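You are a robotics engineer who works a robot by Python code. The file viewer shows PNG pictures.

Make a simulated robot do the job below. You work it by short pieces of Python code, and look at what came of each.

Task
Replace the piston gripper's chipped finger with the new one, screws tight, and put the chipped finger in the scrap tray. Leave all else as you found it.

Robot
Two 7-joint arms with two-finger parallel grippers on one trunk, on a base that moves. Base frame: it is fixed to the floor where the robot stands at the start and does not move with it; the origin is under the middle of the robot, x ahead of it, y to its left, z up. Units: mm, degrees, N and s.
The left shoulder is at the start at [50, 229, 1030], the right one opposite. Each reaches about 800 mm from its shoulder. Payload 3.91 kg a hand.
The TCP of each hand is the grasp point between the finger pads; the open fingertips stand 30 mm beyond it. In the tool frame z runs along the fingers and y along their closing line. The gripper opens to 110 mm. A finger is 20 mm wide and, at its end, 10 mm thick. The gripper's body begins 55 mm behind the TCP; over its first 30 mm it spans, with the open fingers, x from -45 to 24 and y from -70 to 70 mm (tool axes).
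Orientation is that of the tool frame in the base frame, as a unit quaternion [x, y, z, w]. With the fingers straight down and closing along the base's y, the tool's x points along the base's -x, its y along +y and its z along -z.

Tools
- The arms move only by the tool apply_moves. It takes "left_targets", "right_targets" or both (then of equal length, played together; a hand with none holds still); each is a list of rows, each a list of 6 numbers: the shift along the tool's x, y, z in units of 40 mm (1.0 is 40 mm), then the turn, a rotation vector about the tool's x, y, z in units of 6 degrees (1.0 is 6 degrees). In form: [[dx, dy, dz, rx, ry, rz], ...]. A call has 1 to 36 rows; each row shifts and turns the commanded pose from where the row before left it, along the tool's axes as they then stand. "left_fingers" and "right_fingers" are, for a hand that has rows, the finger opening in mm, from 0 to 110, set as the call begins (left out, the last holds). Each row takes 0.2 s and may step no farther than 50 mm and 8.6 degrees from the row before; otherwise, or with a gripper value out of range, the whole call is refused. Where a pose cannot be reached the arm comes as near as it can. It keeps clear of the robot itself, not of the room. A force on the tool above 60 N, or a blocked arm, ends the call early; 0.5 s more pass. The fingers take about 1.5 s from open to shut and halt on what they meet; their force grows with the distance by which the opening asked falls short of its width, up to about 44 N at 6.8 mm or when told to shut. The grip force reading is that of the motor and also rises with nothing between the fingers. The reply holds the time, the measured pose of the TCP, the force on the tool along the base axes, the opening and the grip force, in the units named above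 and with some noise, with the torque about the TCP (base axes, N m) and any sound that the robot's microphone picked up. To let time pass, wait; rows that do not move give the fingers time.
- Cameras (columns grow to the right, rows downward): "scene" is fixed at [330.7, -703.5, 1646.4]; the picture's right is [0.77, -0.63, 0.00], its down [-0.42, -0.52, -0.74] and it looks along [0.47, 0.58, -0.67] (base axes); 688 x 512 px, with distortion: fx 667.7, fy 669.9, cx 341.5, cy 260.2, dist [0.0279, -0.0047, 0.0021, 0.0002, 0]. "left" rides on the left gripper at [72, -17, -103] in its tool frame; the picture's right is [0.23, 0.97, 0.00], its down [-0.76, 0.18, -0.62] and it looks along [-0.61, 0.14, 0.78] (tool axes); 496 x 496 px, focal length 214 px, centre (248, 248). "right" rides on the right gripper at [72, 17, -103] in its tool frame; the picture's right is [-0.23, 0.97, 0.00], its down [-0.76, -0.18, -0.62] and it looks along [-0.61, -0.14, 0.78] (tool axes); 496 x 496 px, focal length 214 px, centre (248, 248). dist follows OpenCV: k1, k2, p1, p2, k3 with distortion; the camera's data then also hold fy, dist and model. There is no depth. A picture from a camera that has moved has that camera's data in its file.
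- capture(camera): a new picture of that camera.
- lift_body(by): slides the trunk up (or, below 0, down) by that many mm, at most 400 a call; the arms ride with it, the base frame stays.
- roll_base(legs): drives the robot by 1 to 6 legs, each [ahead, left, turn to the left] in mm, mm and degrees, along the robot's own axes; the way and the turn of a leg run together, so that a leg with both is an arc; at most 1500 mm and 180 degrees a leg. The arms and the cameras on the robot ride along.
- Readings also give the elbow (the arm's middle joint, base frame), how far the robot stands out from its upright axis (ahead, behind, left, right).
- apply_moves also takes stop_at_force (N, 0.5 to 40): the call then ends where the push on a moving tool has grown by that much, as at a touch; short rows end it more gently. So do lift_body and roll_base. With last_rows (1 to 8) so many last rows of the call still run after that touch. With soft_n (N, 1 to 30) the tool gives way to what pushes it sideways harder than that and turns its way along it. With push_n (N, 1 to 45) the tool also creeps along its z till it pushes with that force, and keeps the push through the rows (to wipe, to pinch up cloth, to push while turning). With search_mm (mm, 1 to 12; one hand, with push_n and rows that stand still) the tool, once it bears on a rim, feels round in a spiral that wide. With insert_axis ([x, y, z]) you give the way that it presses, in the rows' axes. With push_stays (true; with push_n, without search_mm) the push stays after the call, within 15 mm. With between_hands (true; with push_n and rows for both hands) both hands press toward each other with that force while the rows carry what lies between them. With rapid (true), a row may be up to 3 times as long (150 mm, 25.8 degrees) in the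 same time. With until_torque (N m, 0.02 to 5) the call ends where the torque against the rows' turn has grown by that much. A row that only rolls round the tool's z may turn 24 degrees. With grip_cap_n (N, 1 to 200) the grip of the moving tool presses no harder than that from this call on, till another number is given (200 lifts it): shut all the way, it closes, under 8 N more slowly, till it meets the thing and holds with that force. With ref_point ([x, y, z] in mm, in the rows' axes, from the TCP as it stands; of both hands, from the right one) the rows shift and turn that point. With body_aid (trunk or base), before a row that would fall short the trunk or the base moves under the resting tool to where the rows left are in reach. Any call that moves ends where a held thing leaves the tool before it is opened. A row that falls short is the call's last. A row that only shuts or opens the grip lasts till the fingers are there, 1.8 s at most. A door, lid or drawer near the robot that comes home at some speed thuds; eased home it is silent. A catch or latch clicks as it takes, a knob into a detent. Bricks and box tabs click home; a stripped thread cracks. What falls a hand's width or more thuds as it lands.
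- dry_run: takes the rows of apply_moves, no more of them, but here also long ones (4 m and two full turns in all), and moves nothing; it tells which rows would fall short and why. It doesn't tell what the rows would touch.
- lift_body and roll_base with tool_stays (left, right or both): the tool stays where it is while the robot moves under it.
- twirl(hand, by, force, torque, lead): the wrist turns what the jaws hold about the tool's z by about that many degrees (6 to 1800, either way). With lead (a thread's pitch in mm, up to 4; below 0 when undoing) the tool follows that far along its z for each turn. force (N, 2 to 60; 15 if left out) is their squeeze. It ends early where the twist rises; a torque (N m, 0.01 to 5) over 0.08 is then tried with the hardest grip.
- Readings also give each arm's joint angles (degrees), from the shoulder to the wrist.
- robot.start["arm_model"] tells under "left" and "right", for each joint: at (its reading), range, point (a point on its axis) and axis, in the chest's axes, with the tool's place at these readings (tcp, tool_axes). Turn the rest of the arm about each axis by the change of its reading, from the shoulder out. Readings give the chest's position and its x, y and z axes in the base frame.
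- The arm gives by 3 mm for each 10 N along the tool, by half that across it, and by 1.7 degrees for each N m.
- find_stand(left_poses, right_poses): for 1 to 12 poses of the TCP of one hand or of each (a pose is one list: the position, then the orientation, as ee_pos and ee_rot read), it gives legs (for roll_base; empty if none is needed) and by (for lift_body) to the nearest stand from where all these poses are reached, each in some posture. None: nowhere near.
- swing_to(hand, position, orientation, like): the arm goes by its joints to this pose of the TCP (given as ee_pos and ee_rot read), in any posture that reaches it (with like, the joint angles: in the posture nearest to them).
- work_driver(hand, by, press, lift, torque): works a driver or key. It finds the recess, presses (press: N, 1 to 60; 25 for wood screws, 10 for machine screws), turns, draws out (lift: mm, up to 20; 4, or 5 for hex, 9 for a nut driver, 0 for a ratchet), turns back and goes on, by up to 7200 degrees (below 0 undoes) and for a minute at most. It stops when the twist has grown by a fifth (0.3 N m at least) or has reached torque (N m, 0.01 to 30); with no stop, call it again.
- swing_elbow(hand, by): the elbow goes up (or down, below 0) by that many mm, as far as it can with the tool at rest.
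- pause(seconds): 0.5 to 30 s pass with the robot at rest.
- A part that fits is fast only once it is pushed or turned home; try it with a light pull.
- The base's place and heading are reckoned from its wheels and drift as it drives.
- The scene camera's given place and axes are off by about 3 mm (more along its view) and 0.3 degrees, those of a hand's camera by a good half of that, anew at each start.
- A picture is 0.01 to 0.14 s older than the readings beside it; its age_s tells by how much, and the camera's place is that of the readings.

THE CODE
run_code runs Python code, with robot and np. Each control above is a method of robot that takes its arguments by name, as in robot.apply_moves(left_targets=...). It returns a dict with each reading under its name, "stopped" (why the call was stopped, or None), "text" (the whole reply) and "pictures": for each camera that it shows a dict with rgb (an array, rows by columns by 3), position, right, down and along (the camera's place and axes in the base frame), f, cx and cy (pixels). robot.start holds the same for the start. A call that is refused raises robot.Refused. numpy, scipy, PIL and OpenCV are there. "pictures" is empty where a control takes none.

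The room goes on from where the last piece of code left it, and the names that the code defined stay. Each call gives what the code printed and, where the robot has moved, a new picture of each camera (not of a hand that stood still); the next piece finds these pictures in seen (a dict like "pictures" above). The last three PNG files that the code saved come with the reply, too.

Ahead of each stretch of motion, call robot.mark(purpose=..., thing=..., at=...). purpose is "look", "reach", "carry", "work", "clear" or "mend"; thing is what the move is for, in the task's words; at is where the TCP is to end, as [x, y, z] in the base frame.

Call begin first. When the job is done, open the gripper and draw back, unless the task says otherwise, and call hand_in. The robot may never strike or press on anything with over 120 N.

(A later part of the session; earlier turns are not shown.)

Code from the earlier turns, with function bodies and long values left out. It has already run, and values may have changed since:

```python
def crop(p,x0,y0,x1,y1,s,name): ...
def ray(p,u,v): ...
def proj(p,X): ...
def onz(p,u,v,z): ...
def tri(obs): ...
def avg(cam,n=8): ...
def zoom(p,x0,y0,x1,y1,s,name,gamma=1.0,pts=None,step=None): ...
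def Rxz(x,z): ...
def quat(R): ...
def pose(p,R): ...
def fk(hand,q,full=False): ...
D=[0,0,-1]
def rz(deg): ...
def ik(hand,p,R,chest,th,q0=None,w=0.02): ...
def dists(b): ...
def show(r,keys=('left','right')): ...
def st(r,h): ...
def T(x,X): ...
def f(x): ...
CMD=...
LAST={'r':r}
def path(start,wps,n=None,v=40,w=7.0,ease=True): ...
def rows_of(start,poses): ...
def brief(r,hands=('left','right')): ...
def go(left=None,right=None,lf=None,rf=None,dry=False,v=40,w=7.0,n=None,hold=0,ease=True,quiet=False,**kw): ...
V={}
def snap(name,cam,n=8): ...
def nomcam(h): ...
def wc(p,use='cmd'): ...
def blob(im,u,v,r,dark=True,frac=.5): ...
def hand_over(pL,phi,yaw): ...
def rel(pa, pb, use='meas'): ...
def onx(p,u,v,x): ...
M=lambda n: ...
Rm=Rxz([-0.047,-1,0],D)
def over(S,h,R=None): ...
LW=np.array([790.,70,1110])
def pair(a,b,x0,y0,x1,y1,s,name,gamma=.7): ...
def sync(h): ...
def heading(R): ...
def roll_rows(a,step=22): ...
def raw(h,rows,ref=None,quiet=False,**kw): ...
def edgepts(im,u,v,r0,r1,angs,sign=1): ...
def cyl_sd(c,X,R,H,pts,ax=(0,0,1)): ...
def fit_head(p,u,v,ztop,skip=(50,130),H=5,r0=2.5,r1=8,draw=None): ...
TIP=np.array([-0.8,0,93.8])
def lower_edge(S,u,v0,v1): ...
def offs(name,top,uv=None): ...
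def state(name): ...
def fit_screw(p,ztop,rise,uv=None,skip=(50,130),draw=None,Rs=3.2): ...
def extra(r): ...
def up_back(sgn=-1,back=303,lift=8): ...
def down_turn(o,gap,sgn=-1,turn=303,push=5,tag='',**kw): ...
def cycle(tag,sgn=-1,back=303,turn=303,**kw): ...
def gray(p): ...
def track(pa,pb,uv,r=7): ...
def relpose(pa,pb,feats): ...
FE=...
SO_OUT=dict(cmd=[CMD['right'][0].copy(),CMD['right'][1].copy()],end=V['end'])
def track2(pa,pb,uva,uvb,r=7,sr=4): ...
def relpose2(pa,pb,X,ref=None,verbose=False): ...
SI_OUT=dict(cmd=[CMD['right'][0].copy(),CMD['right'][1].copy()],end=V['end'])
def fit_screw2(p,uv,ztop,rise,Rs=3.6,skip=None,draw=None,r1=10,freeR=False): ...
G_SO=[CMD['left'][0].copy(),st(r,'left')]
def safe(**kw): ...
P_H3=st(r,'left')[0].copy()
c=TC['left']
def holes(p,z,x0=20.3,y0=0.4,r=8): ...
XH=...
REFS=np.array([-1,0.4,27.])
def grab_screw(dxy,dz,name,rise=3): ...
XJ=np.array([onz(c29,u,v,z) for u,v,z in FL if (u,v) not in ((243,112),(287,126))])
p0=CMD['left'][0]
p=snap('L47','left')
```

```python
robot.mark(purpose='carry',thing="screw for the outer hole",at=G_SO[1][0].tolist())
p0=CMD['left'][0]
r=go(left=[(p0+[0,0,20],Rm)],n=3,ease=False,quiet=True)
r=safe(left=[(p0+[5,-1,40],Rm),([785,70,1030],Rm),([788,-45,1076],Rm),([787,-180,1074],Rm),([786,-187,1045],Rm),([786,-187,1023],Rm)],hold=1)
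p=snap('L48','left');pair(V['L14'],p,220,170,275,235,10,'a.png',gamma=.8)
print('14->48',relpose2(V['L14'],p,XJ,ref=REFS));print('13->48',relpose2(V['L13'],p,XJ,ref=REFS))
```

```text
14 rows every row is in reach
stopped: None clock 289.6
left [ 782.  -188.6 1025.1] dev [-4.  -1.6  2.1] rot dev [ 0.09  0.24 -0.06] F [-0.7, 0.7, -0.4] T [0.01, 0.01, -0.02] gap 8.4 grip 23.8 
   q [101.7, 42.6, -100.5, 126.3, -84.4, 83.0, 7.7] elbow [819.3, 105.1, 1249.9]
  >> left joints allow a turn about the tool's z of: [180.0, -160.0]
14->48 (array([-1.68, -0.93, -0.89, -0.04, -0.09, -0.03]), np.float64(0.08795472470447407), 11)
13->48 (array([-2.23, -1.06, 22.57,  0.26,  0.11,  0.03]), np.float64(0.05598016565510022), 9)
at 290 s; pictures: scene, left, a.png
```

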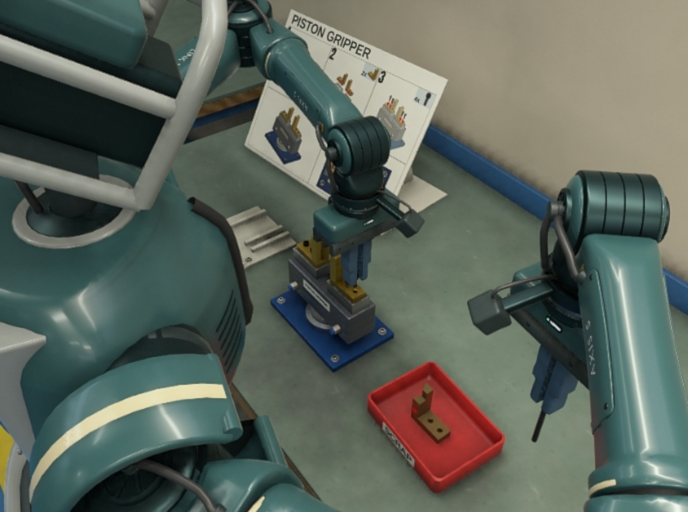

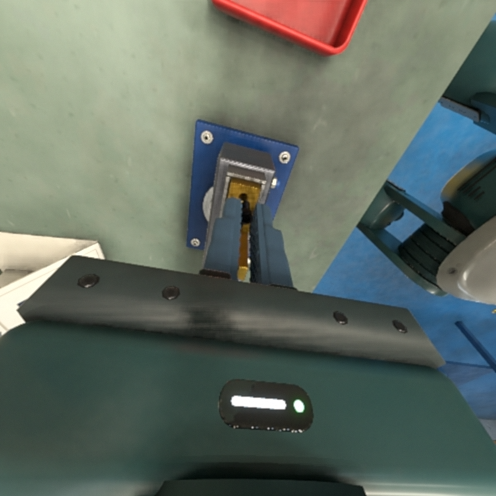

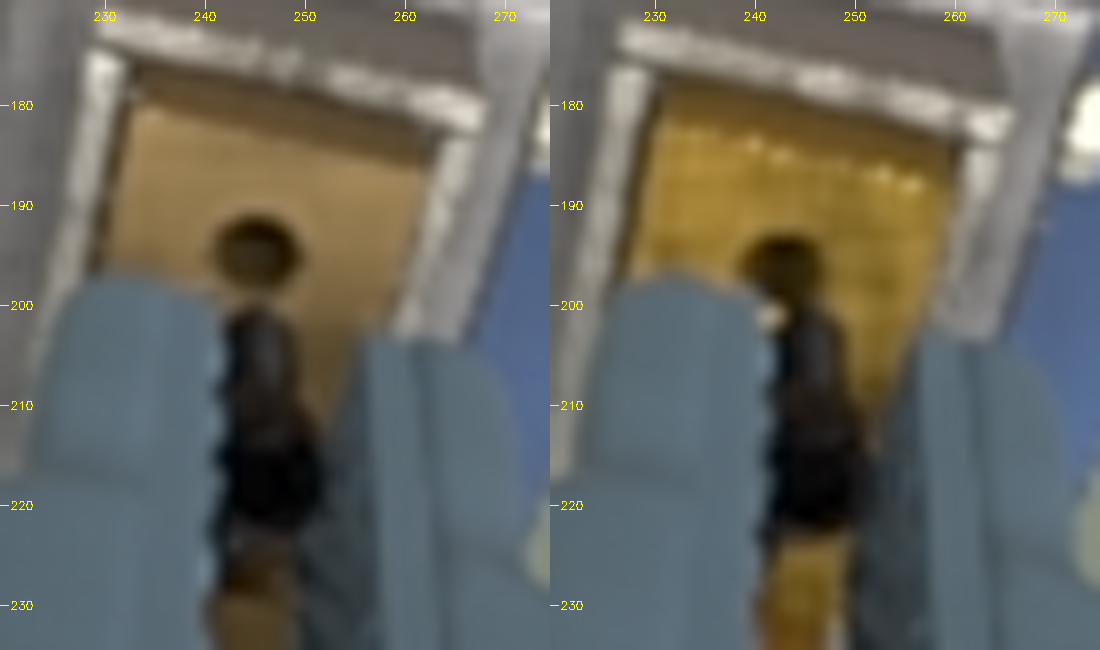

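```python
p0=CMD['left'][0]+[1.9,0.9,0]
r=go(left=[(p0+[0,0,-6],Rm)],n=1,quiet=True)
r=go(left=[(p0+[0,0,-25.5],Rm)],n=6,ease=False,stop_at_force=4)
p=snap('L49','left');pair(V['L13'],p,220,175,275,240,10,'a.png',gamma=.8)
print('13->49',relpose2(V['L13'],p,XJ,ref=REFS))
```

```text
stopped: stopped in row 6 (left hand): the force on the tool changed by as much as was asked; the commanded pose now lies on the row's line, as far along as the tool got clock 291.9
left [ 785.  -187.2 1000.8] dev [-2.9 -1.1  3.3] rot dev [ 0.09  0.24 -0.06] F [0.5, 0.8, 0.8] T [0.01, 0.04, 0.05] gap 8.4 grip 24.4 
   q [98.8, 42.5, -102.3, 125.9, -88.2, 81.2, 7.6] elbow [818.3, 107.2, 1236.4]
  >> left joints allow a turn about the tool's z of: [180.0, -160.0]
  >> stopped in row 6 (left hand): the force on the tool changed by as much as was asked; the commanded pose now lies on the row's line, as far along as the tool got
13->49 (array([-0.17,  0.12, -0.04,  0.03,  0.01, -0.07]), np.float64(0.031243011608424354), 11)
at 292 s; pictures: scene, left, a.png
```

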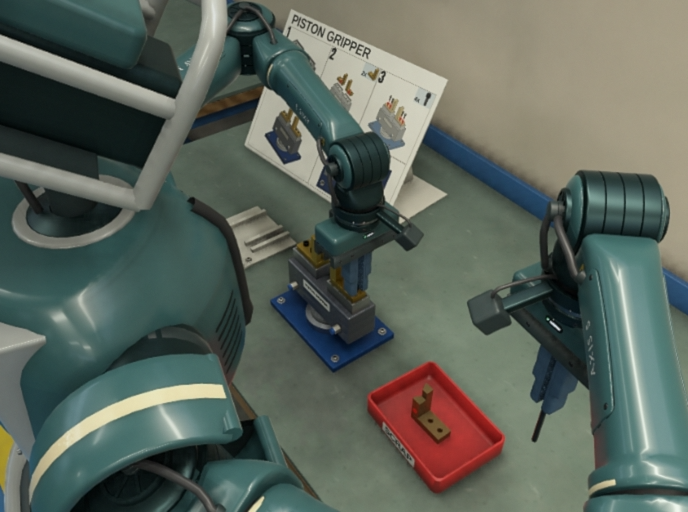

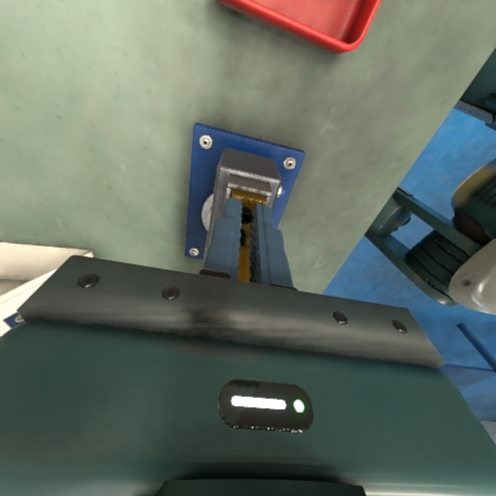

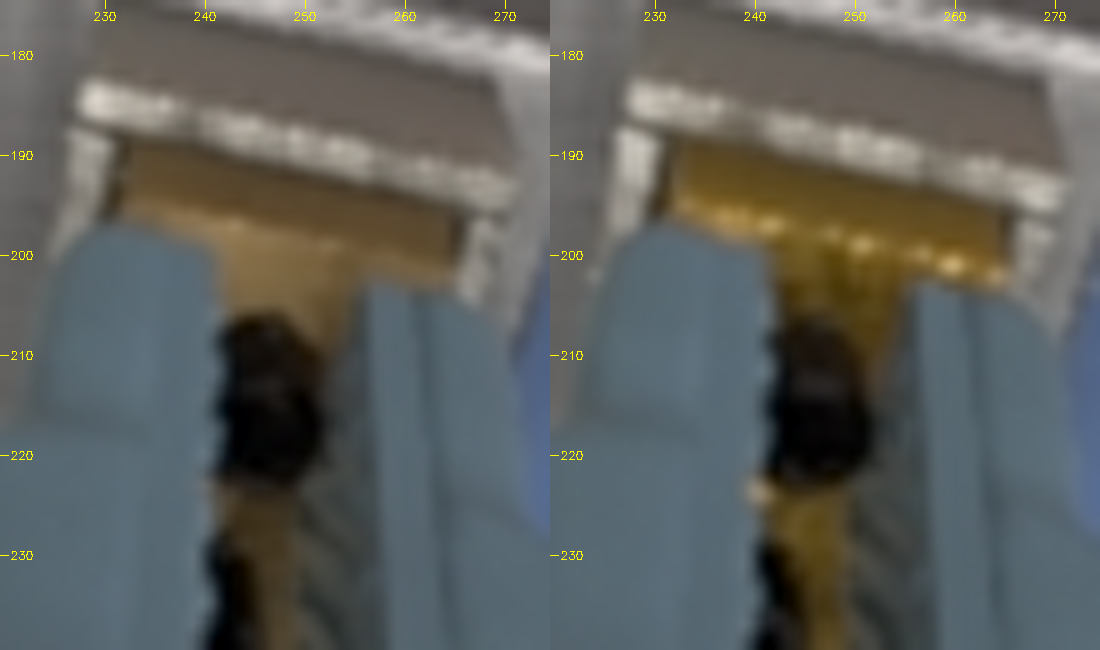

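```python
robot.mark(purpose='clear',thing="screw for the outer hole",at=LW.tolist())
r=go(left=[(CMD['left'][0],Rm)],n=1,lf=20,quiet=True)
snap('L50','left')
r=go(left=[(CMD['left'][0]+[0,0,50],Rm)],v=25,quiet=True)
sync('right');CMD['right'][1]=Rxz(CMD['right'][1][:,0],D)
Re=Rxz(rz(-148.5)@[1,0,0],D)
tI=SI_OUT['end']['meas'][0];tO=SO_OUT['end']['meas'][0];print(tI,tO,heading(SI_OUT['end']['meas'][1]),heading(SO_OUT['end']['meas'][1]))
tI=np.array([785.6,-168.2,1068.1])
robot.mark(purpose='carry',thing="hex key",at=tI.tolist())
r=safe(left=[([788,-100,1090],Rm),(LW,Rm)],right=[([760,-330,1135],rz(-14)@Re),(tI+[0,-12,35],Re),(tI+[0,0,10],Re)],hold=1,v=36)
p=snap('R30','right');pair(SI_OUT['end'],p,215,140,285,210,8,'a.png',gamma=.7)
XF2=np.array([onz(wc(V['R16'],'meas'),u,v,z) for u,v,z in FE if (u,v) not in ((265.5,185),(289,185),(149,153),(176,52),(441,184),(455,191),(469,197))])
print(relpose2(SI_OUT['end'],p,XF2))
```

```text
[ 786.9 -170.  1067.8] [ 784.7 -186.8 1067.7] -145.55869578698596 -145.81224160137307
13 rows every row is in reach
stopped: None clock 296.9
left [ 792.3   70.1 1111.1] dev [2.3 0.1 1.1] rot dev [ 0.    0.16 -0.06] F [-0.4, 1.6, -0.2] T [0.0, -0.01, -0.01] gap 19.8 grip 0.1 
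   q [109.6, 95.6, -87.1, 131.4, -76.0, 108.1, -36.9] elbow [617.4, 293.8, 1203.8]
right [ 783.9 -169.2 1075.8] dev [-1.7 -1.  -2.3] rot dev [ 0.16  0.28 -0.07] F [0.0, 0.1, -0.1] T [-0.03, -0.01, 0.0] gap 4.4 grip 44.2 
   q [100.4, -10.9, -88.8, 83.6, -79.4, 90.3, -134.7] elbow [697.0, -457.5, 1262.3]
  >> left joints allow a turn about the tool's z of: [130.0, -200.0]
  >> right joints allow a turn about the tool's z of: [320.0, -30.0]
(array([-2.93, -0.35,  8.83, -0.13, -0.21,  0.07]), np.float64(0.14250212958684472), 13)
at 297 s; pictures: scene, right, left, a.png
```

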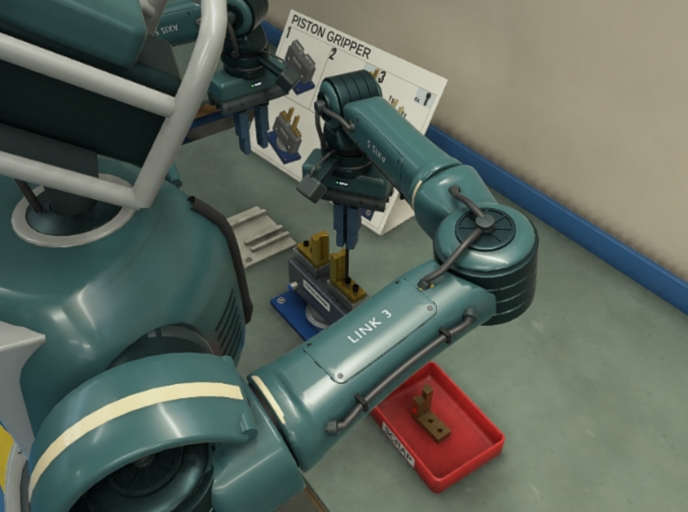

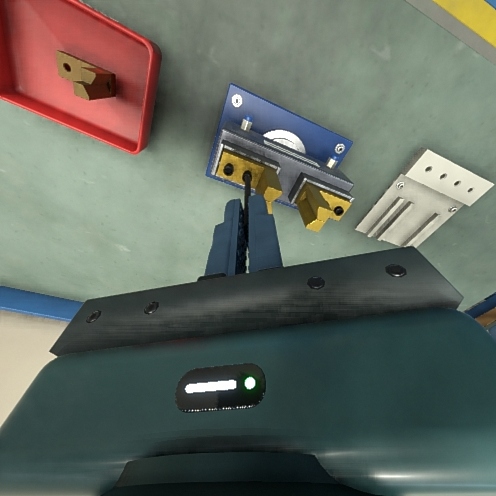

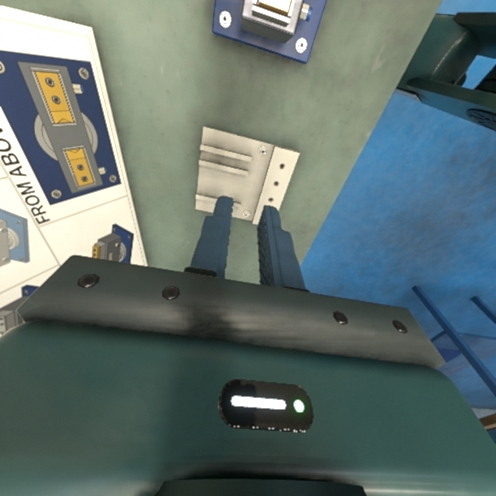

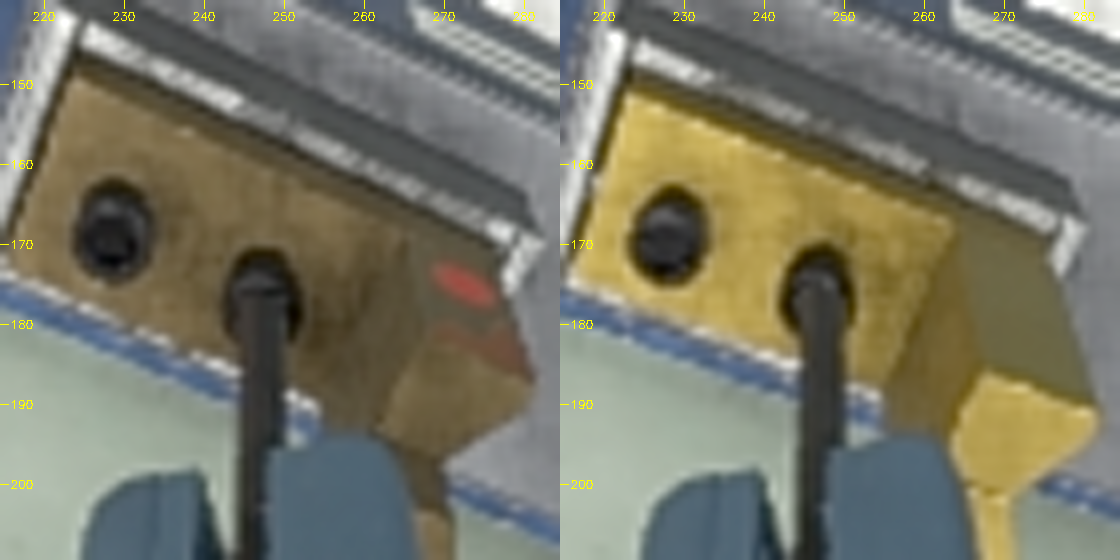

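```python
robot.mark(purpose='work',thing="new finger's inner screw",at=[785.6,-168.2,1063])
print('fit',fit_screw(p,99.8,5.2,Rs=4.0),Re.T@[2.93,.35,0],'ref',fit_screw(SI_OUT['end'],91,5.2,Rs=4.0))
r=go(right=[(CMD['right'][0]+[2.85,0.35,-4.2],Re)],n=1,hold=1,quiet=True)
p=snap('R31','right');d=relpose2(SI_OUT['end'],p,XF2)[0];print(d,'fit',fit_screw(p,91+d[2],5.2,Rs=4.0))
pair(SI_OUT['end'],p,225,155,270,200,12,'a.png',gamma=.7)
```

```text
fit (array([-1.88, -1.2 ]), np.float64(0.13693851196511275)) [-2.68 -1.23  0.  ] ref (array([ 0.45, -0.1 ]), np.float64(0.10153187427195576))
[ 0.71 -0.36  5.22 -0.03 -0.16  0.07] fit (array([1.4 , 0.52]), np.float64(0.13283698662829124))
at 298 s; pictures: scene, right, a.png
```

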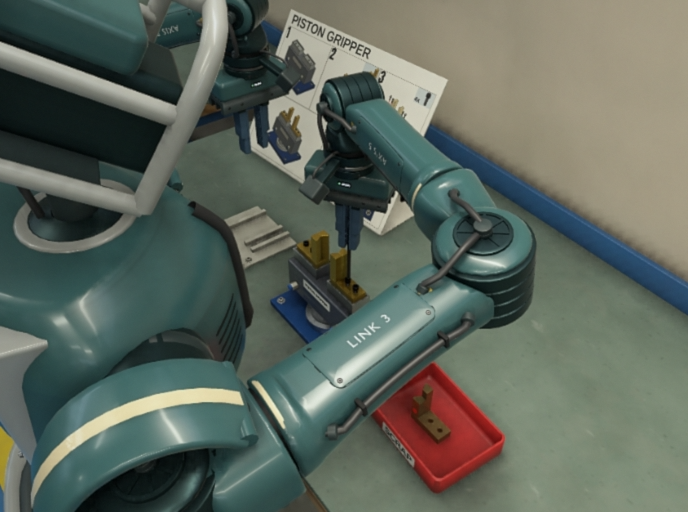

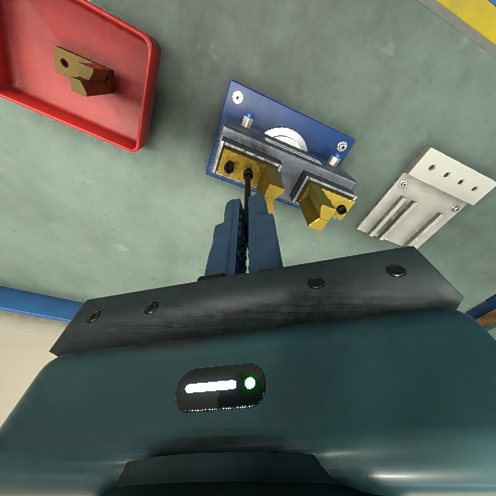

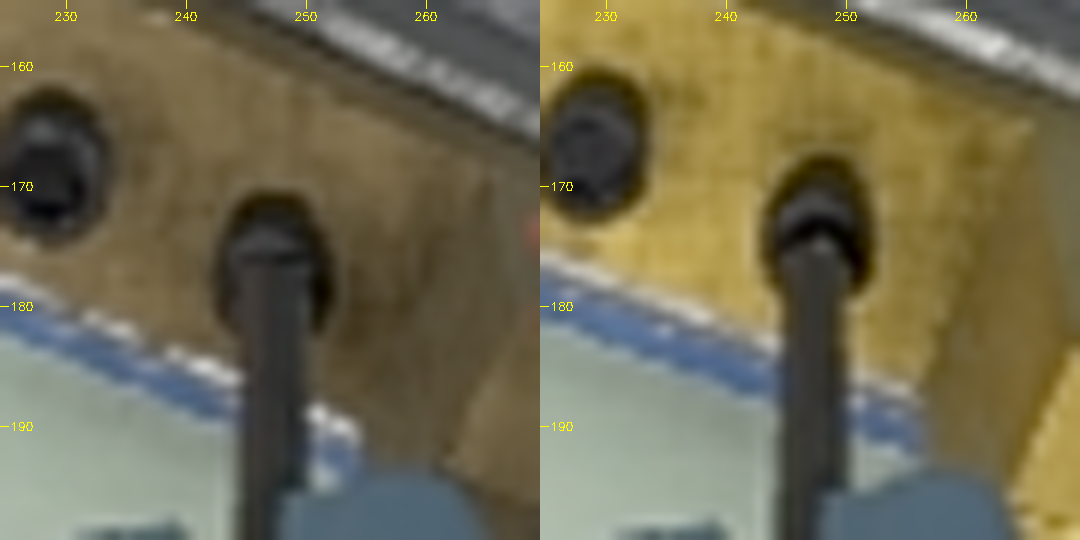

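```python
r=raw('right',[[0.6/40,0.6/40,1/40,0,0,0]]+[[0,0,1.5/40,0,0,0]]*5,stop_at_force=5)
p=snap('R32','right');d=relpose2(SI_OUT['end'],p,XF2)[0];print(d,'fit',fit_screw(p,91+d[2],5.2,Rs=4.0))
pair(SI_OUT['end'],p,225,155,270,200,12,'a.png',gamma=.7)
```

```text
stopped: stopped in row 6 (right hand): the force on the tool changed by as much as was asked; the commanded pose now lies on the row's line, as far along as the tool got clock 299.3
right [ 786.3 -168.7 1068.5] dev [-1.32 -1.05  3.1 ] rot dev [ 0.16  0.28 -0.07] F [-0.3, -0.2, 0.5] T [-0.03, -0.04, 0.01] gap 4.4 grip 43.5 
   q [100.1, -11.1, -89.0, 83.0, -79.6, 90.2, -135.1] elbow [698.0, -455.3, 1253.3]
  >> right joints allow a turn about the tool's z of: [320.0, -30.0]
  >> stopped in row 6 (right hand): the force on the tool changed by as much as was asked; the commanded pose now lies on the row's line, as far along as the tool got
[-0.25 -0.3  -0.07 -0.    0.02  0.  ] fit (array([ 0.44, -0.07]), np.float64(0.062363011948320946))
at 299 s; pictures: scene, right, a.png
```

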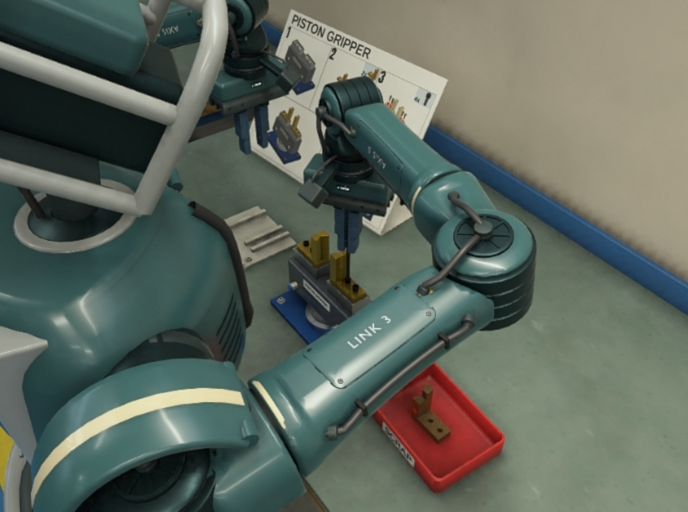

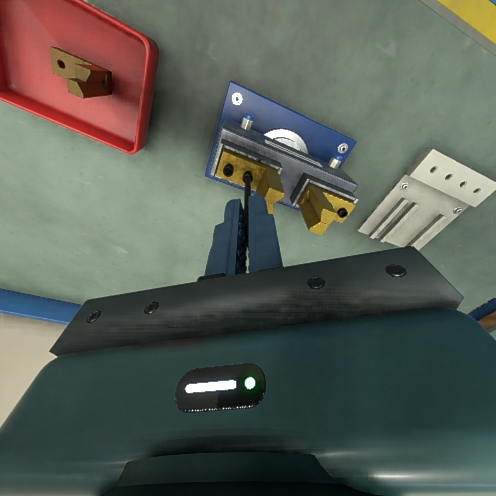

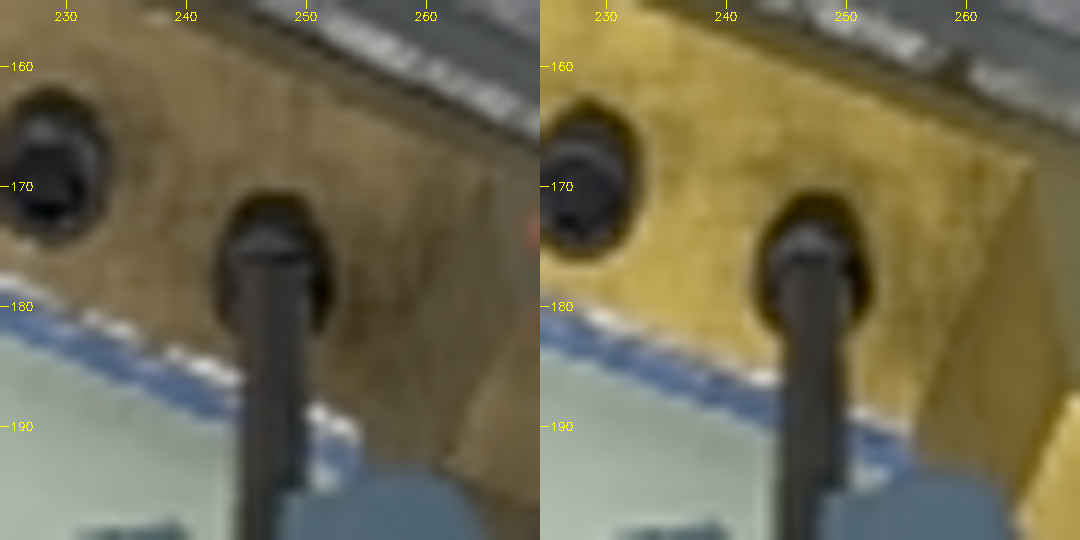

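```python
CMD['right'][0][2]=LAST['r']['right_ee_pos'][2]
r=raw('right',roll_rows(300,15)+[[0]*6],ref=TIP,push_n=6,until_torque=0.15)
p=snap('I1','right',4);assert not r['stopped']
XF3=np.array([onz(wc(V['I1'],'meas'),u,v,z) for u,v,z in [(208.5,124,864),(281,116,864),(281,221,864),(197,113,860),(291,102,860),(221,130,945),(268,124,945),(274,141,915),(176,6,875),(290,5,875),(100,262,851),(155,250,851),(75,268,851)]])
zoom(p,150,0,350,280,3,'a.png',pts=proj(wc(p,'meas'),XF3))
```

```text
stopped: None clock 303.9
right [ 786.9 -169.2 1067.3] dev [-1.43 -1.17 -1.2 ] rot dev [-0.08  0.24 -0.04] F [0.2, -1.0, 7.8] T [-0.04, 0.03, 0.01] gap 4.4 grip 43.9 
   q [123.1, -15.2, -111.0, 82.9, -51.5, 68.7, 155.0] elbow [661.2, -425.7, 1354.8]
  >> right joints allow a turn about the tool's z of: [20.0, -330.0]
at 304 s; pictures: scene, right, a.png
```

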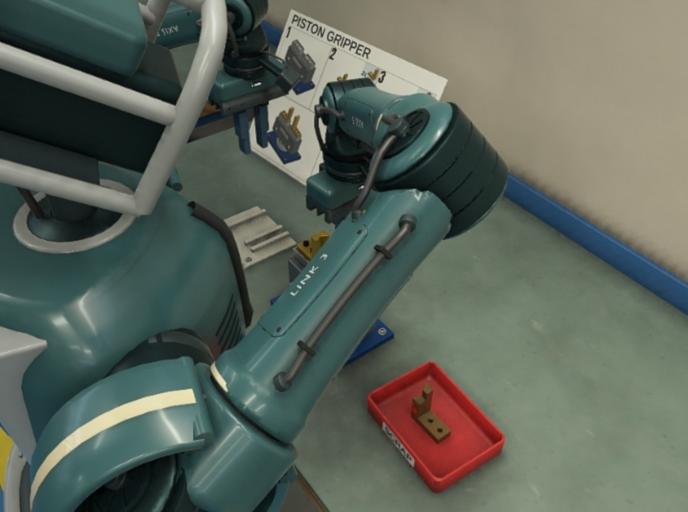

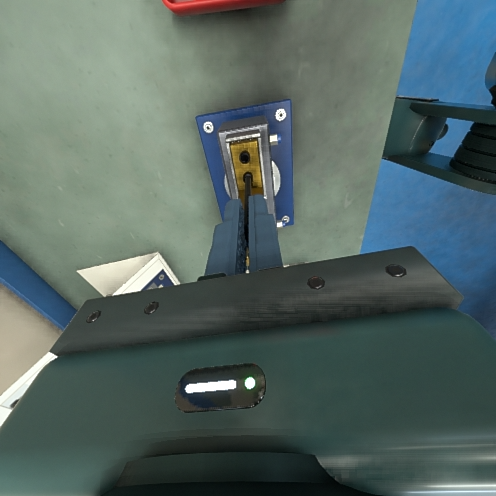

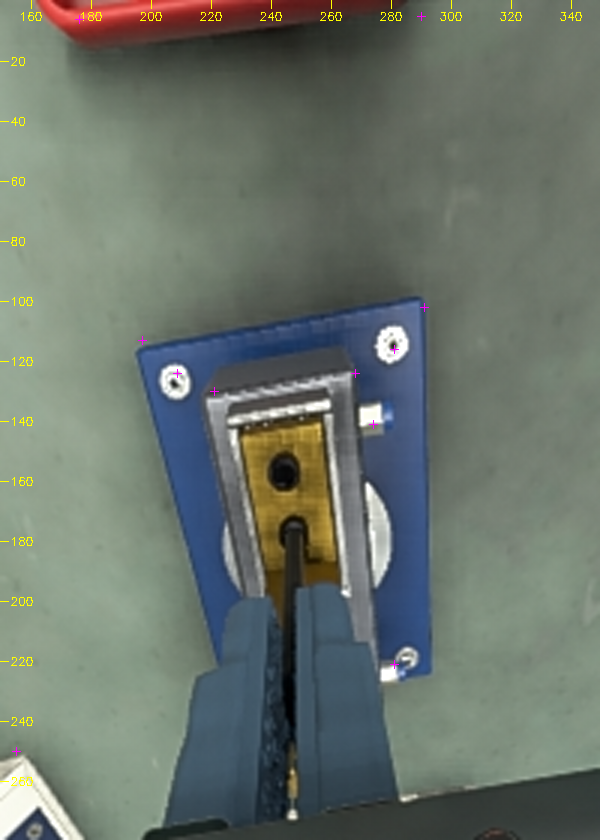

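```python
XF3=np.array([onz(wc(V['I1'],'meas'),u,v,z) for u,v,z in [(208,127,864),(280.5,114,864),(285,219,864),(196,116,860),(290,99,860),(219,130,945),(267,125,945),(274,138,915),(244,157,975),(228,137,961),(258,134,961),(157,253,851),(78,270,851),(160,280,900),(178,14,875)]])
TS=dict(sink=0.8)
def tcycle(refup,refend,XU,XE,tag,back=303,turn=303,step=20,tq=0.15,push=6,only_up=False):
    zs=LAST['r']['right_ee_pos'][2];CMD['right'][0][2]=zs;lift=8.3
    r=raw('right',[[0,0,-lift/2/40,0,0,0]]*2+roll_rows(-back),ref=TIP,quiet=True)
    if r['stopped'] or extra(r): print(r['stopped'],extra(r))
    p=snap('up','right',4);d,e1,n=relpose2(refup,p,XU);gap=d[2]+TS['sink']
    o1=-(p['meas'][1].T@[d[0],d[1],0])[:2]
    o2,e=fit_screw(p,91+gap,max(5.2-TS['sink'],0),Rs=4.0);o2=o2-np.array([0.44,-0.07])*min(1,(5.2-TS['sink'])/4)
    o=(o1+o2)/2
    if np.linalg.norm(o1-o2)>1.2 or np.linalg.norm(o)>2.2 or not 3<gap<9: print('odd',o1,o2,e,gap);return False
    o=o*.85
    r=raw('right',[[o[0]/40,o[1]/40,1.0/40,0,0,0],[0,0,(gap-.7)/2/40,0,0,0],[0,0,(gap-.7)/2/40,0,0,0]],quiet=True)
    f=r['right_force'][2];dn=relpose2(refup,snap('dn','right',3),XU)[0][2]
    print(tag,'gap %.1f'%gap,o1,o2,'| down F %.1f at %.2f (seat %.2f)'%(f,dn,-TS['sink']),end=' ')
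    if only_up: return True
    r=raw('right',roll_rows(turn,step)+[[0]*6],ref=TIP,push_n=push,quiet=True,until_torque=tq)
    p=snap('end','right',4)
    if not r['stopped']:
        d=relpose2(refend,p,XE)[0];TS['sink']=TS['s0']-d[2]
    print('| sink %.2f'%TS['sink'],'z',r['right_ee_pos'][2],'F',r['right_force'],'T',r['right_ft_torque'],'j7',r['right_joint angles'][6],extra(r))
    return not r['stopped']
TS['s0']=0.8
for i in range(2):
    if not tcycle(V['R32'],V['I1'],XF2,XF3,'si'): break
```

```text
si gap 5.7 [-0.67 -0.07] [-0.72  0.14] | down F 1.1 at -0.59 (seat -0.80) | sink 1.74 z 1066.0 F [-0.6, -0.9, 3.9] T [-0.04, 0.0, 0.0] j7 159.0 []
si gap 6.1 [-0.07 -0.07] [0.07 0.18] | down F 2.4 at -1.68 (seat -1.74) | sink 2.44 z 1065.8 F [-0.4, -2.2, 6.6] T [-0.13, 0.09, -0.02] j7 160.9 []
at 321 s; pictures: scene
```

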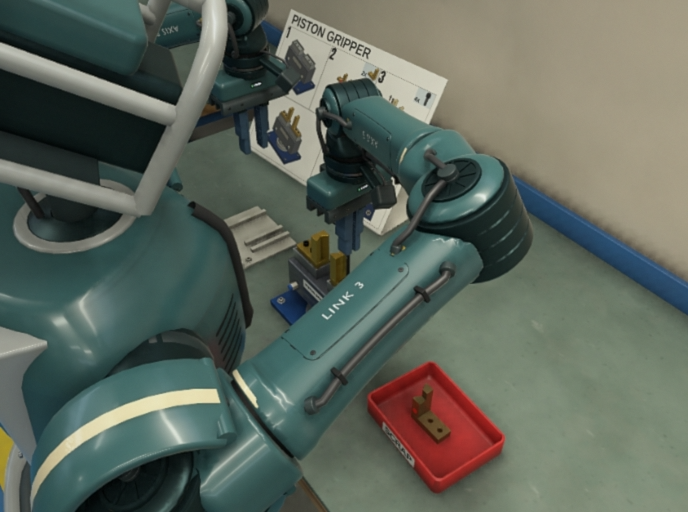

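```python
for i in range(2):
    if not tcycle(V['R32'],V['I1'],XF2,XF3,'si'): break
```

```text
si gap 6.8 [ 0.56 -0.15] [0.64 0.25] | down F 3.9 at -2.65 (seat -2.44) | sink 3.14 z 1064.3 F [0.7, -0.9, 3.8] T [0.02, -0.04, 0.05] j7 161.9 []
si gap 5.8 [0.76 0.06] [0.91 0.07] | down F -0.2 at -3.02 (seat -3.14) | sink 4.36 z 1064.0 F [0.6, -0.3, 7.1] T [-0.01, 0.01, 0.07] j7 162.8 []
at 339 s; pictures: scene
```

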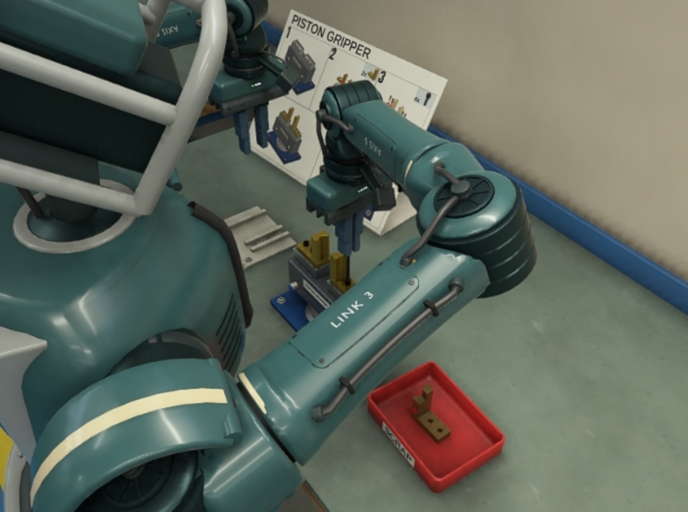

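```python
ok=tcycle(V['R32'],V['I1'],XF2,XF3,'si',step=10,tq=0.12)
print(heading(st(LAST['r'],'right')[1]))
zoom(V['end'],215,135,285,205,10,'a.png',gamma=.7)
```

```text
si gap 6.4 [-0.39  0.12] [-0.18  0.18] | down F 4.3 at -4.27 (seat -4.36) | sink 5.14 z 1063.7 F [1.5, 1.9, 5.9] T [0.17, -0.06, 0.0] j7 163.3 []
-88.86529075212123
at 350 s; pictures: scene, a.png
```

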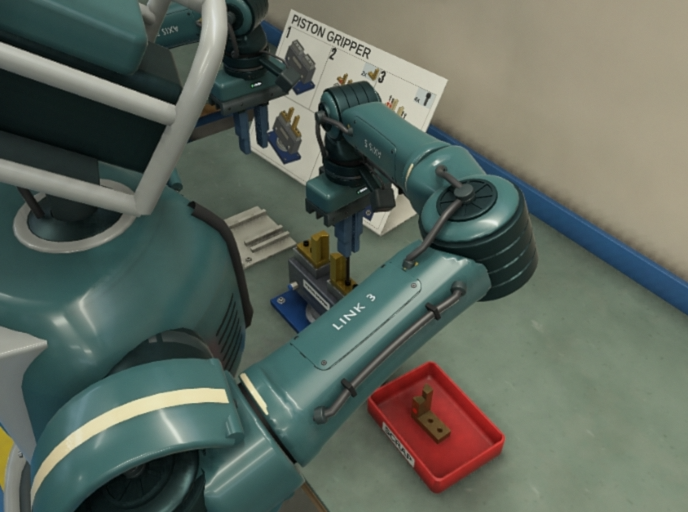

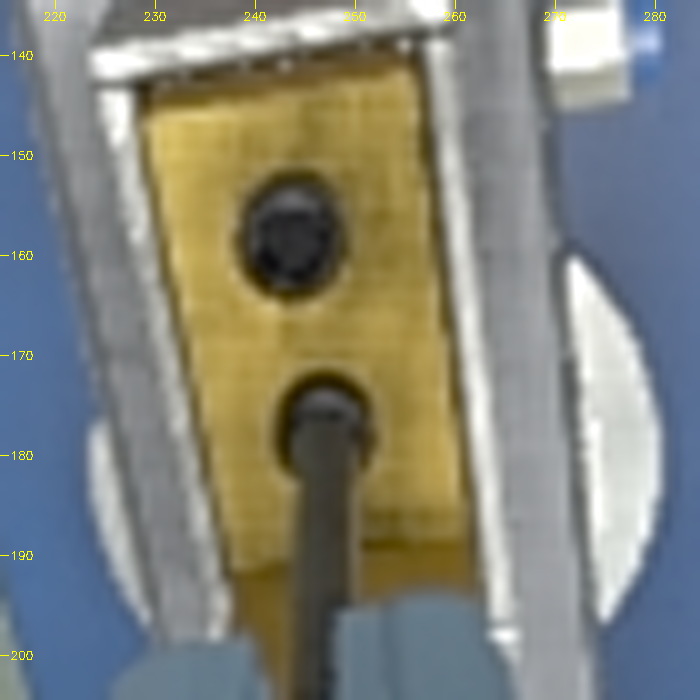

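```python
ok=tcycle(V['R32'],V['I1'],XF2,XF3,'si',only_up=True);print()
assert ok
r=raw('right',[[0,0,0,0,0,4/6]]*36,ref=TIP,push_n=8,until_torque=0.12)
print(heading(st(r,'right')[1]))
```

```text
si gap 6.1 [-1.35  0.35] [-1.25  0.18] | down F 0.9 at -4.93 (seat -5.14) 
stopped: stopped in row 16 (right hand): the torque grew by the amount asked; the commanded pose is now the measured one clock 360.7
right [ 785.3 -166.8 1063.4] dev [-3.57 -1.16 -2.17] rot dev [ 0.03  0.17 83.01] F [0.5, -0.2, 0.2] T [0.03, 0.01, 0.02] gap 4.4 grip 43.8 
   q [96.3, -11.6, -86.3, 83.0, -84.1, 93.4, -76.4] elbow [698.2, -452.8, 1234.5]
  >> right joints allow a turn about the tool's z of: [250.0, -90.0]
  >> stopped in row 16 (right hand): the torque grew by the amount asked; the commanded pose is now the measured one
153.5122933032337
at 361 s; pictures: scene, right
```

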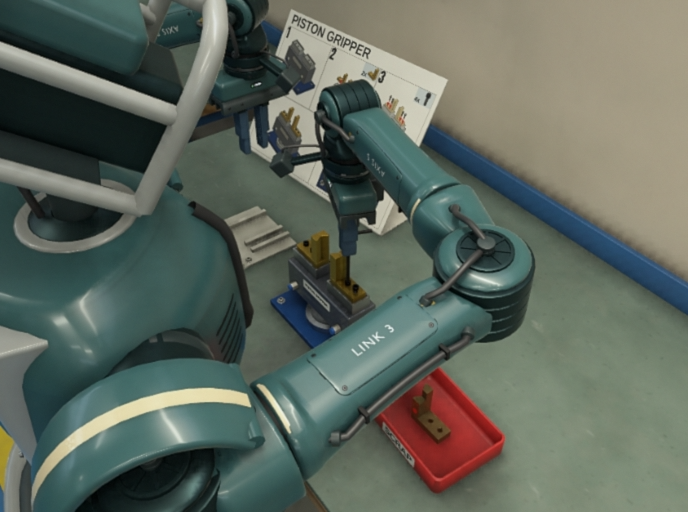

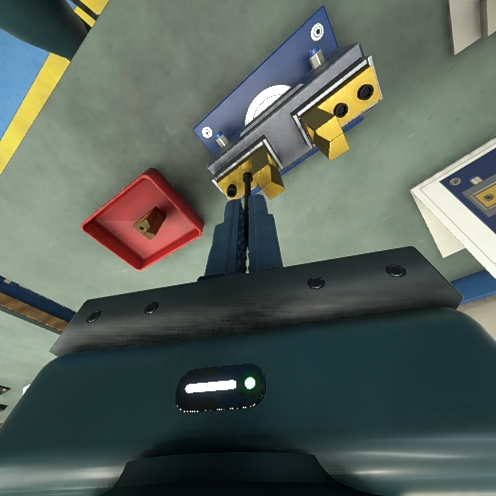

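```python
sync('right')
def tstep(a,push=8):
    r=raw('right',[[0,0,0,0,0,a/6]]+[[0]*6]*3,ref=TIP,push_n=push,quiet=True)
    print('step',a,'heading %.1f'%heading(st(r,'right')[1]),'T',r['right_ft_torque'],'F',r['right_force'],'gap',r['right_finger_gap'],'z',r['right_ee_pos'][2],extra(r))
    return r['right_ft_torque'][2]
for i in range(4):
    t=tstep(2.5)
    if abs(t)>0.3: break
```

```text
step 2.5 heading 151.0 T [-0.06, -0.06, 0.11] F [-0.5, -0.5, 9.1] gap 4.4 z 1062.9 []
step 2.5 heading 148.7 T [-0.07, -0.06, 0.12] F [-0.6, -1.5, 6.5] gap 4.4 z 1062.9 []
step 2.5 heading 146.2 T [-0.07, -0.06, 0.04] F [0.0, -0.6, 9.4] gap 4.4 z 1062.9 []
step 2.5 heading 143.5 T [-0.05, -0.1, 0.09] F [-1.8, 0.1, 8.6] gap 4.4 z 1062.9 []
at 365 s; pictures: scene, right
```

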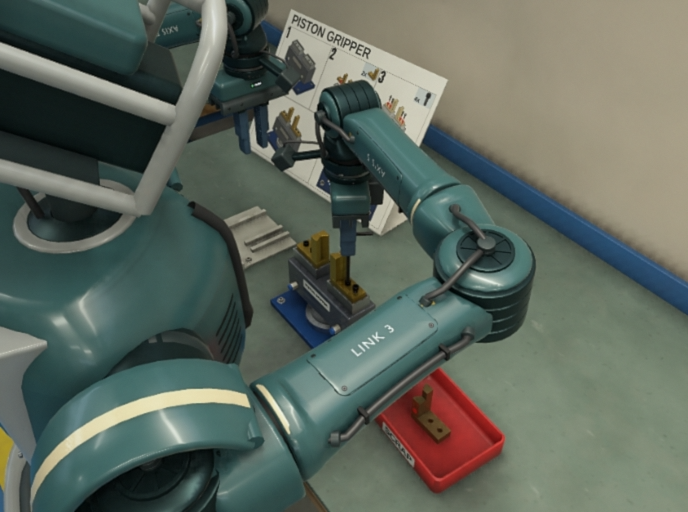

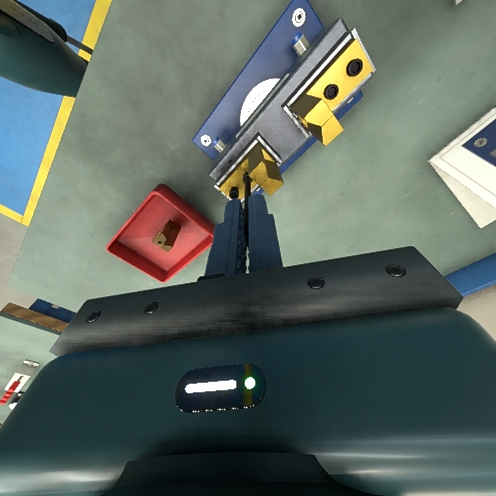

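```python
r=raw('right',[[0,0,0,0,0,3/6]]*15+[[0]*6]*2,ref=TIP,push_n=8,until_torque=0.15)
print(heading(st(r,'right')[1]))
```

```text
stopped: stopped in row 12 (right hand): the torque grew by the amount asked; the commanded pose is now the measured one clock 370.0
right [ 785.3 -167.  1063.5] dev [-0.6  -0.63  0.1 ] rot dev [-0.31 -0.08 14.74] F [0.0, 0.2, -0.2] T [-0.01, -0.01, -0.03] gap 4.4 grip 44.4 
   q [97.6, -11.8, -87.4, 82.9, -82.9, 92.3, -36.2] elbow [700.7, -452.4, 1238.9]
  >> right joints allow a turn about the tool's z of: [210.0, -130.0]
  >> stopped in row 12 (right hand): the torque grew by the amount asked; the commanded pose is now the measured one
113.25613005311004
at 370 s; pictures: scene, right
```

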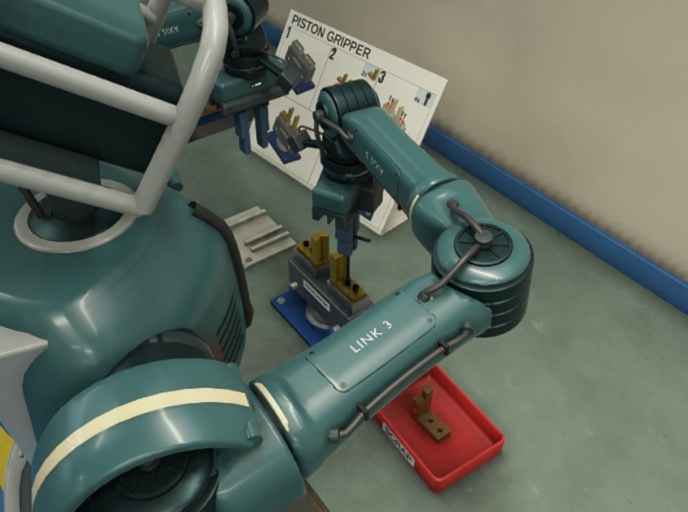

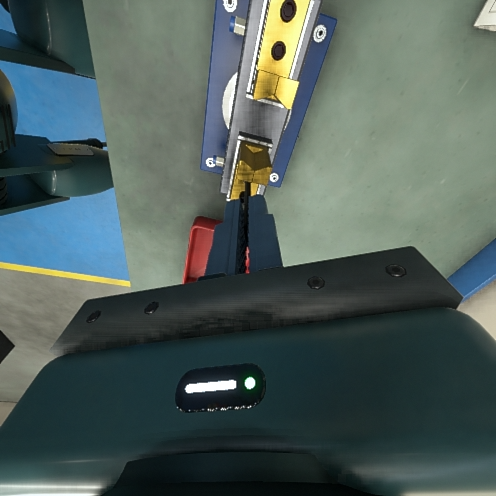

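```python
sync('right')
for i in range(3):
    t=tstep(3)
    if abs(t)>0.35: break
```

```text
step 3 heading 110.8 T [-0.01, 0.08, 0.2] F [0.7, -0.4, 9.2] gap 4.4 z 1063.5 []
step 3 heading 107.7 T [-0.08, 0.04, 0.17] F [0.2, -1.0, 6.3] gap 4.4 z 1063.5 []
step 3 heading 104.8 T [-0.09, 0.03, 0.22] F [0.6, -0.6, 6.1] gap 4.4 z 1063.5 []
at 373 s; pictures: scene, right
```

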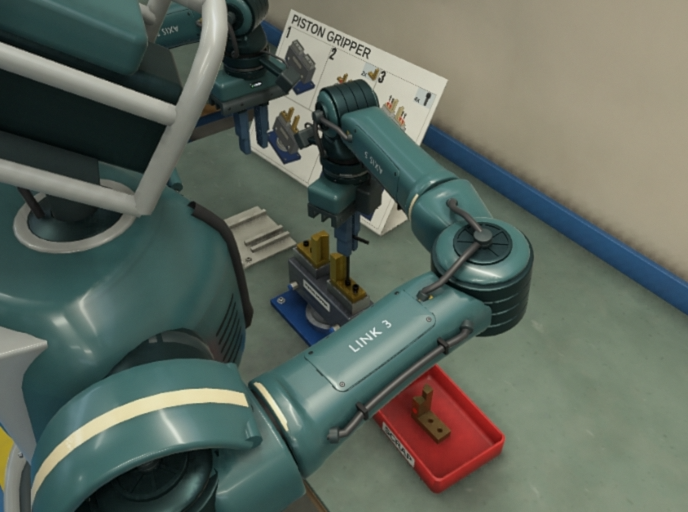

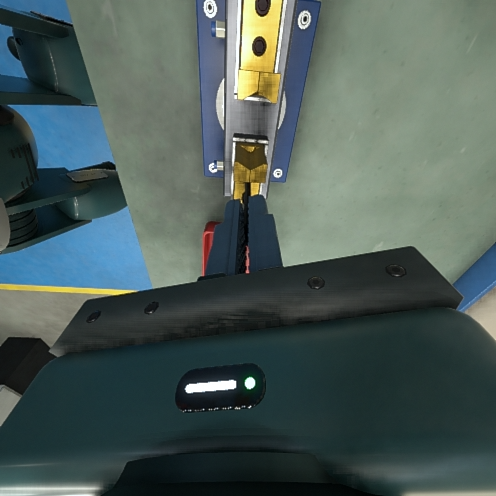

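```python
TL=[]
for i in range(7):
    t=tstep(5);TL.append(t)
    if t>0.36 or np.mean(TL[-2:])>0.295 or extra(LAST['r']): break
```

```text
step 5 heading 99.5 T [-0.03, 0.06, 0.2] F [0.2, -1.5, 6.7] gap 4.4 z 1063.5 []
step 5 heading 94.9 T [-0.11, 0.06, 0.26] F [1.0, -1.2, 6.0] gap 4.4 z 1063.5 []
step 5 heading 89.7 T [-0.11, 0.06, 0.29] F [1.0, -1.1, 10.2] gap 4.5 z 1063.5 []
step 5 heading 84.6 T [-0.07, 0.01, 0.29] F [0.9, -0.6, 6.1] gap 4.5 z 1063.5 []
step 5 heading 79.7 T [-0.01, 0.05, 0.29] F [0.9, 0.4, 6.6] gap 4.5 z 1063.5 []
step 5 heading 74.9 T [-0.12, 0.14, 0.34] F [1.9, -0.7, 9.5] gap 4.5 z 1063.5 []
at 379 s; pictures: scene, right
```

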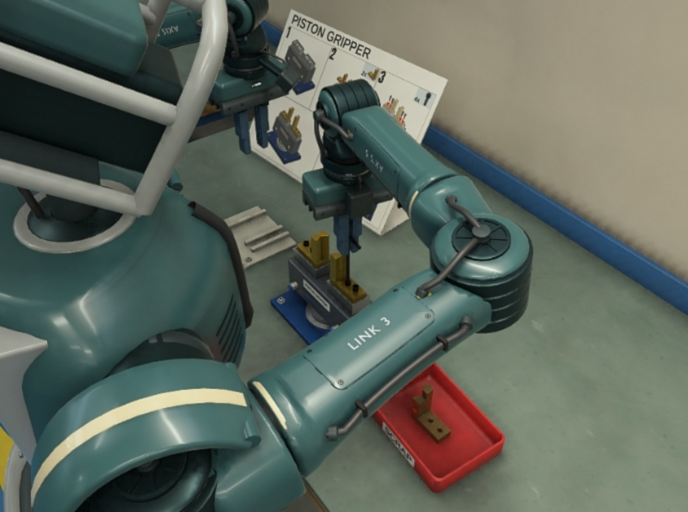

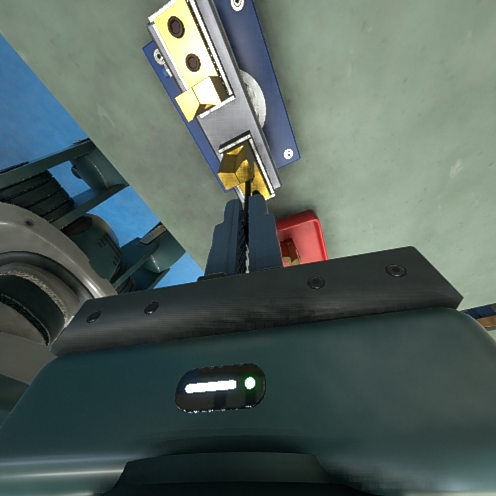

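```python
HI=heading(st(LAST['r'],'right')[1])
robot.mark(purpose='carry',thing="hex key",at=[784.7,-187,1068])
CMD['right'][0][2]=LAST['r']['right_ee_pos'][2]
r=raw('right',[[0,0,-1/40,0,0,-2.5/6],[0,0,-6/40,0,0,0],[0,0,-8/40,0,0,0]],ref=TIP,quiet=True)
R=CMD['right'][1];d=R.T@np.array([-0.92,-19.0,0]);a=(211.5-heading(R))%360;print(a)
r=raw('right',[[d[0]/80,d[1]/80,0,0,0,0]]*2+roll_rows(-a)+[[0,0,1.5/40,0,0,0]],ref=TIP)
p=snap('R33','right');pair(SO_OUT['end'],p,215,140,285,210,8,'a.png',gamma=.7)
d=relpose2(SO_OUT['end'],p,XF2)[0];print(d,-(p['meas'][1].T@[d[0],d[1],0]),'fit',fit_screw(p,91+d[2],5.2,Rs=4.0),'ref',fit_screw(SO_OUT['end'],91,5.2,Rs=4.0))
```

```text
134.74474446134286
stopped: None clock 384.2
right [ 784.3 -185.1 1072.7] dev [ 0.29  1.95 -4.45] rot dev [-0.45  0.11 -0.18] F [0.0, -0.1, -0.7] T [-0.03, 0.01, 0.02] gap 4.4 grip 44.1 
   q [95.5, -8.6, -84.0, 85.9, -84.9, 96.3, -134.3] elbow [699.6, -470.6, 1234.1]
  >> right joints allow a turn about the tool's z of: [310.0, -30.0]
[ 0.42 -0.49  4.6   0.06 -0.09  0.22] [ 0.1   0.64 -0.01] fit (array([0.53, 0.27]), np.float64(0.11319991976415622)) ref (array([ 0.04, -0.1 ]), np.float64(0.14070554691735992))
at 384 s; pictures: scene, right, a.png
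```

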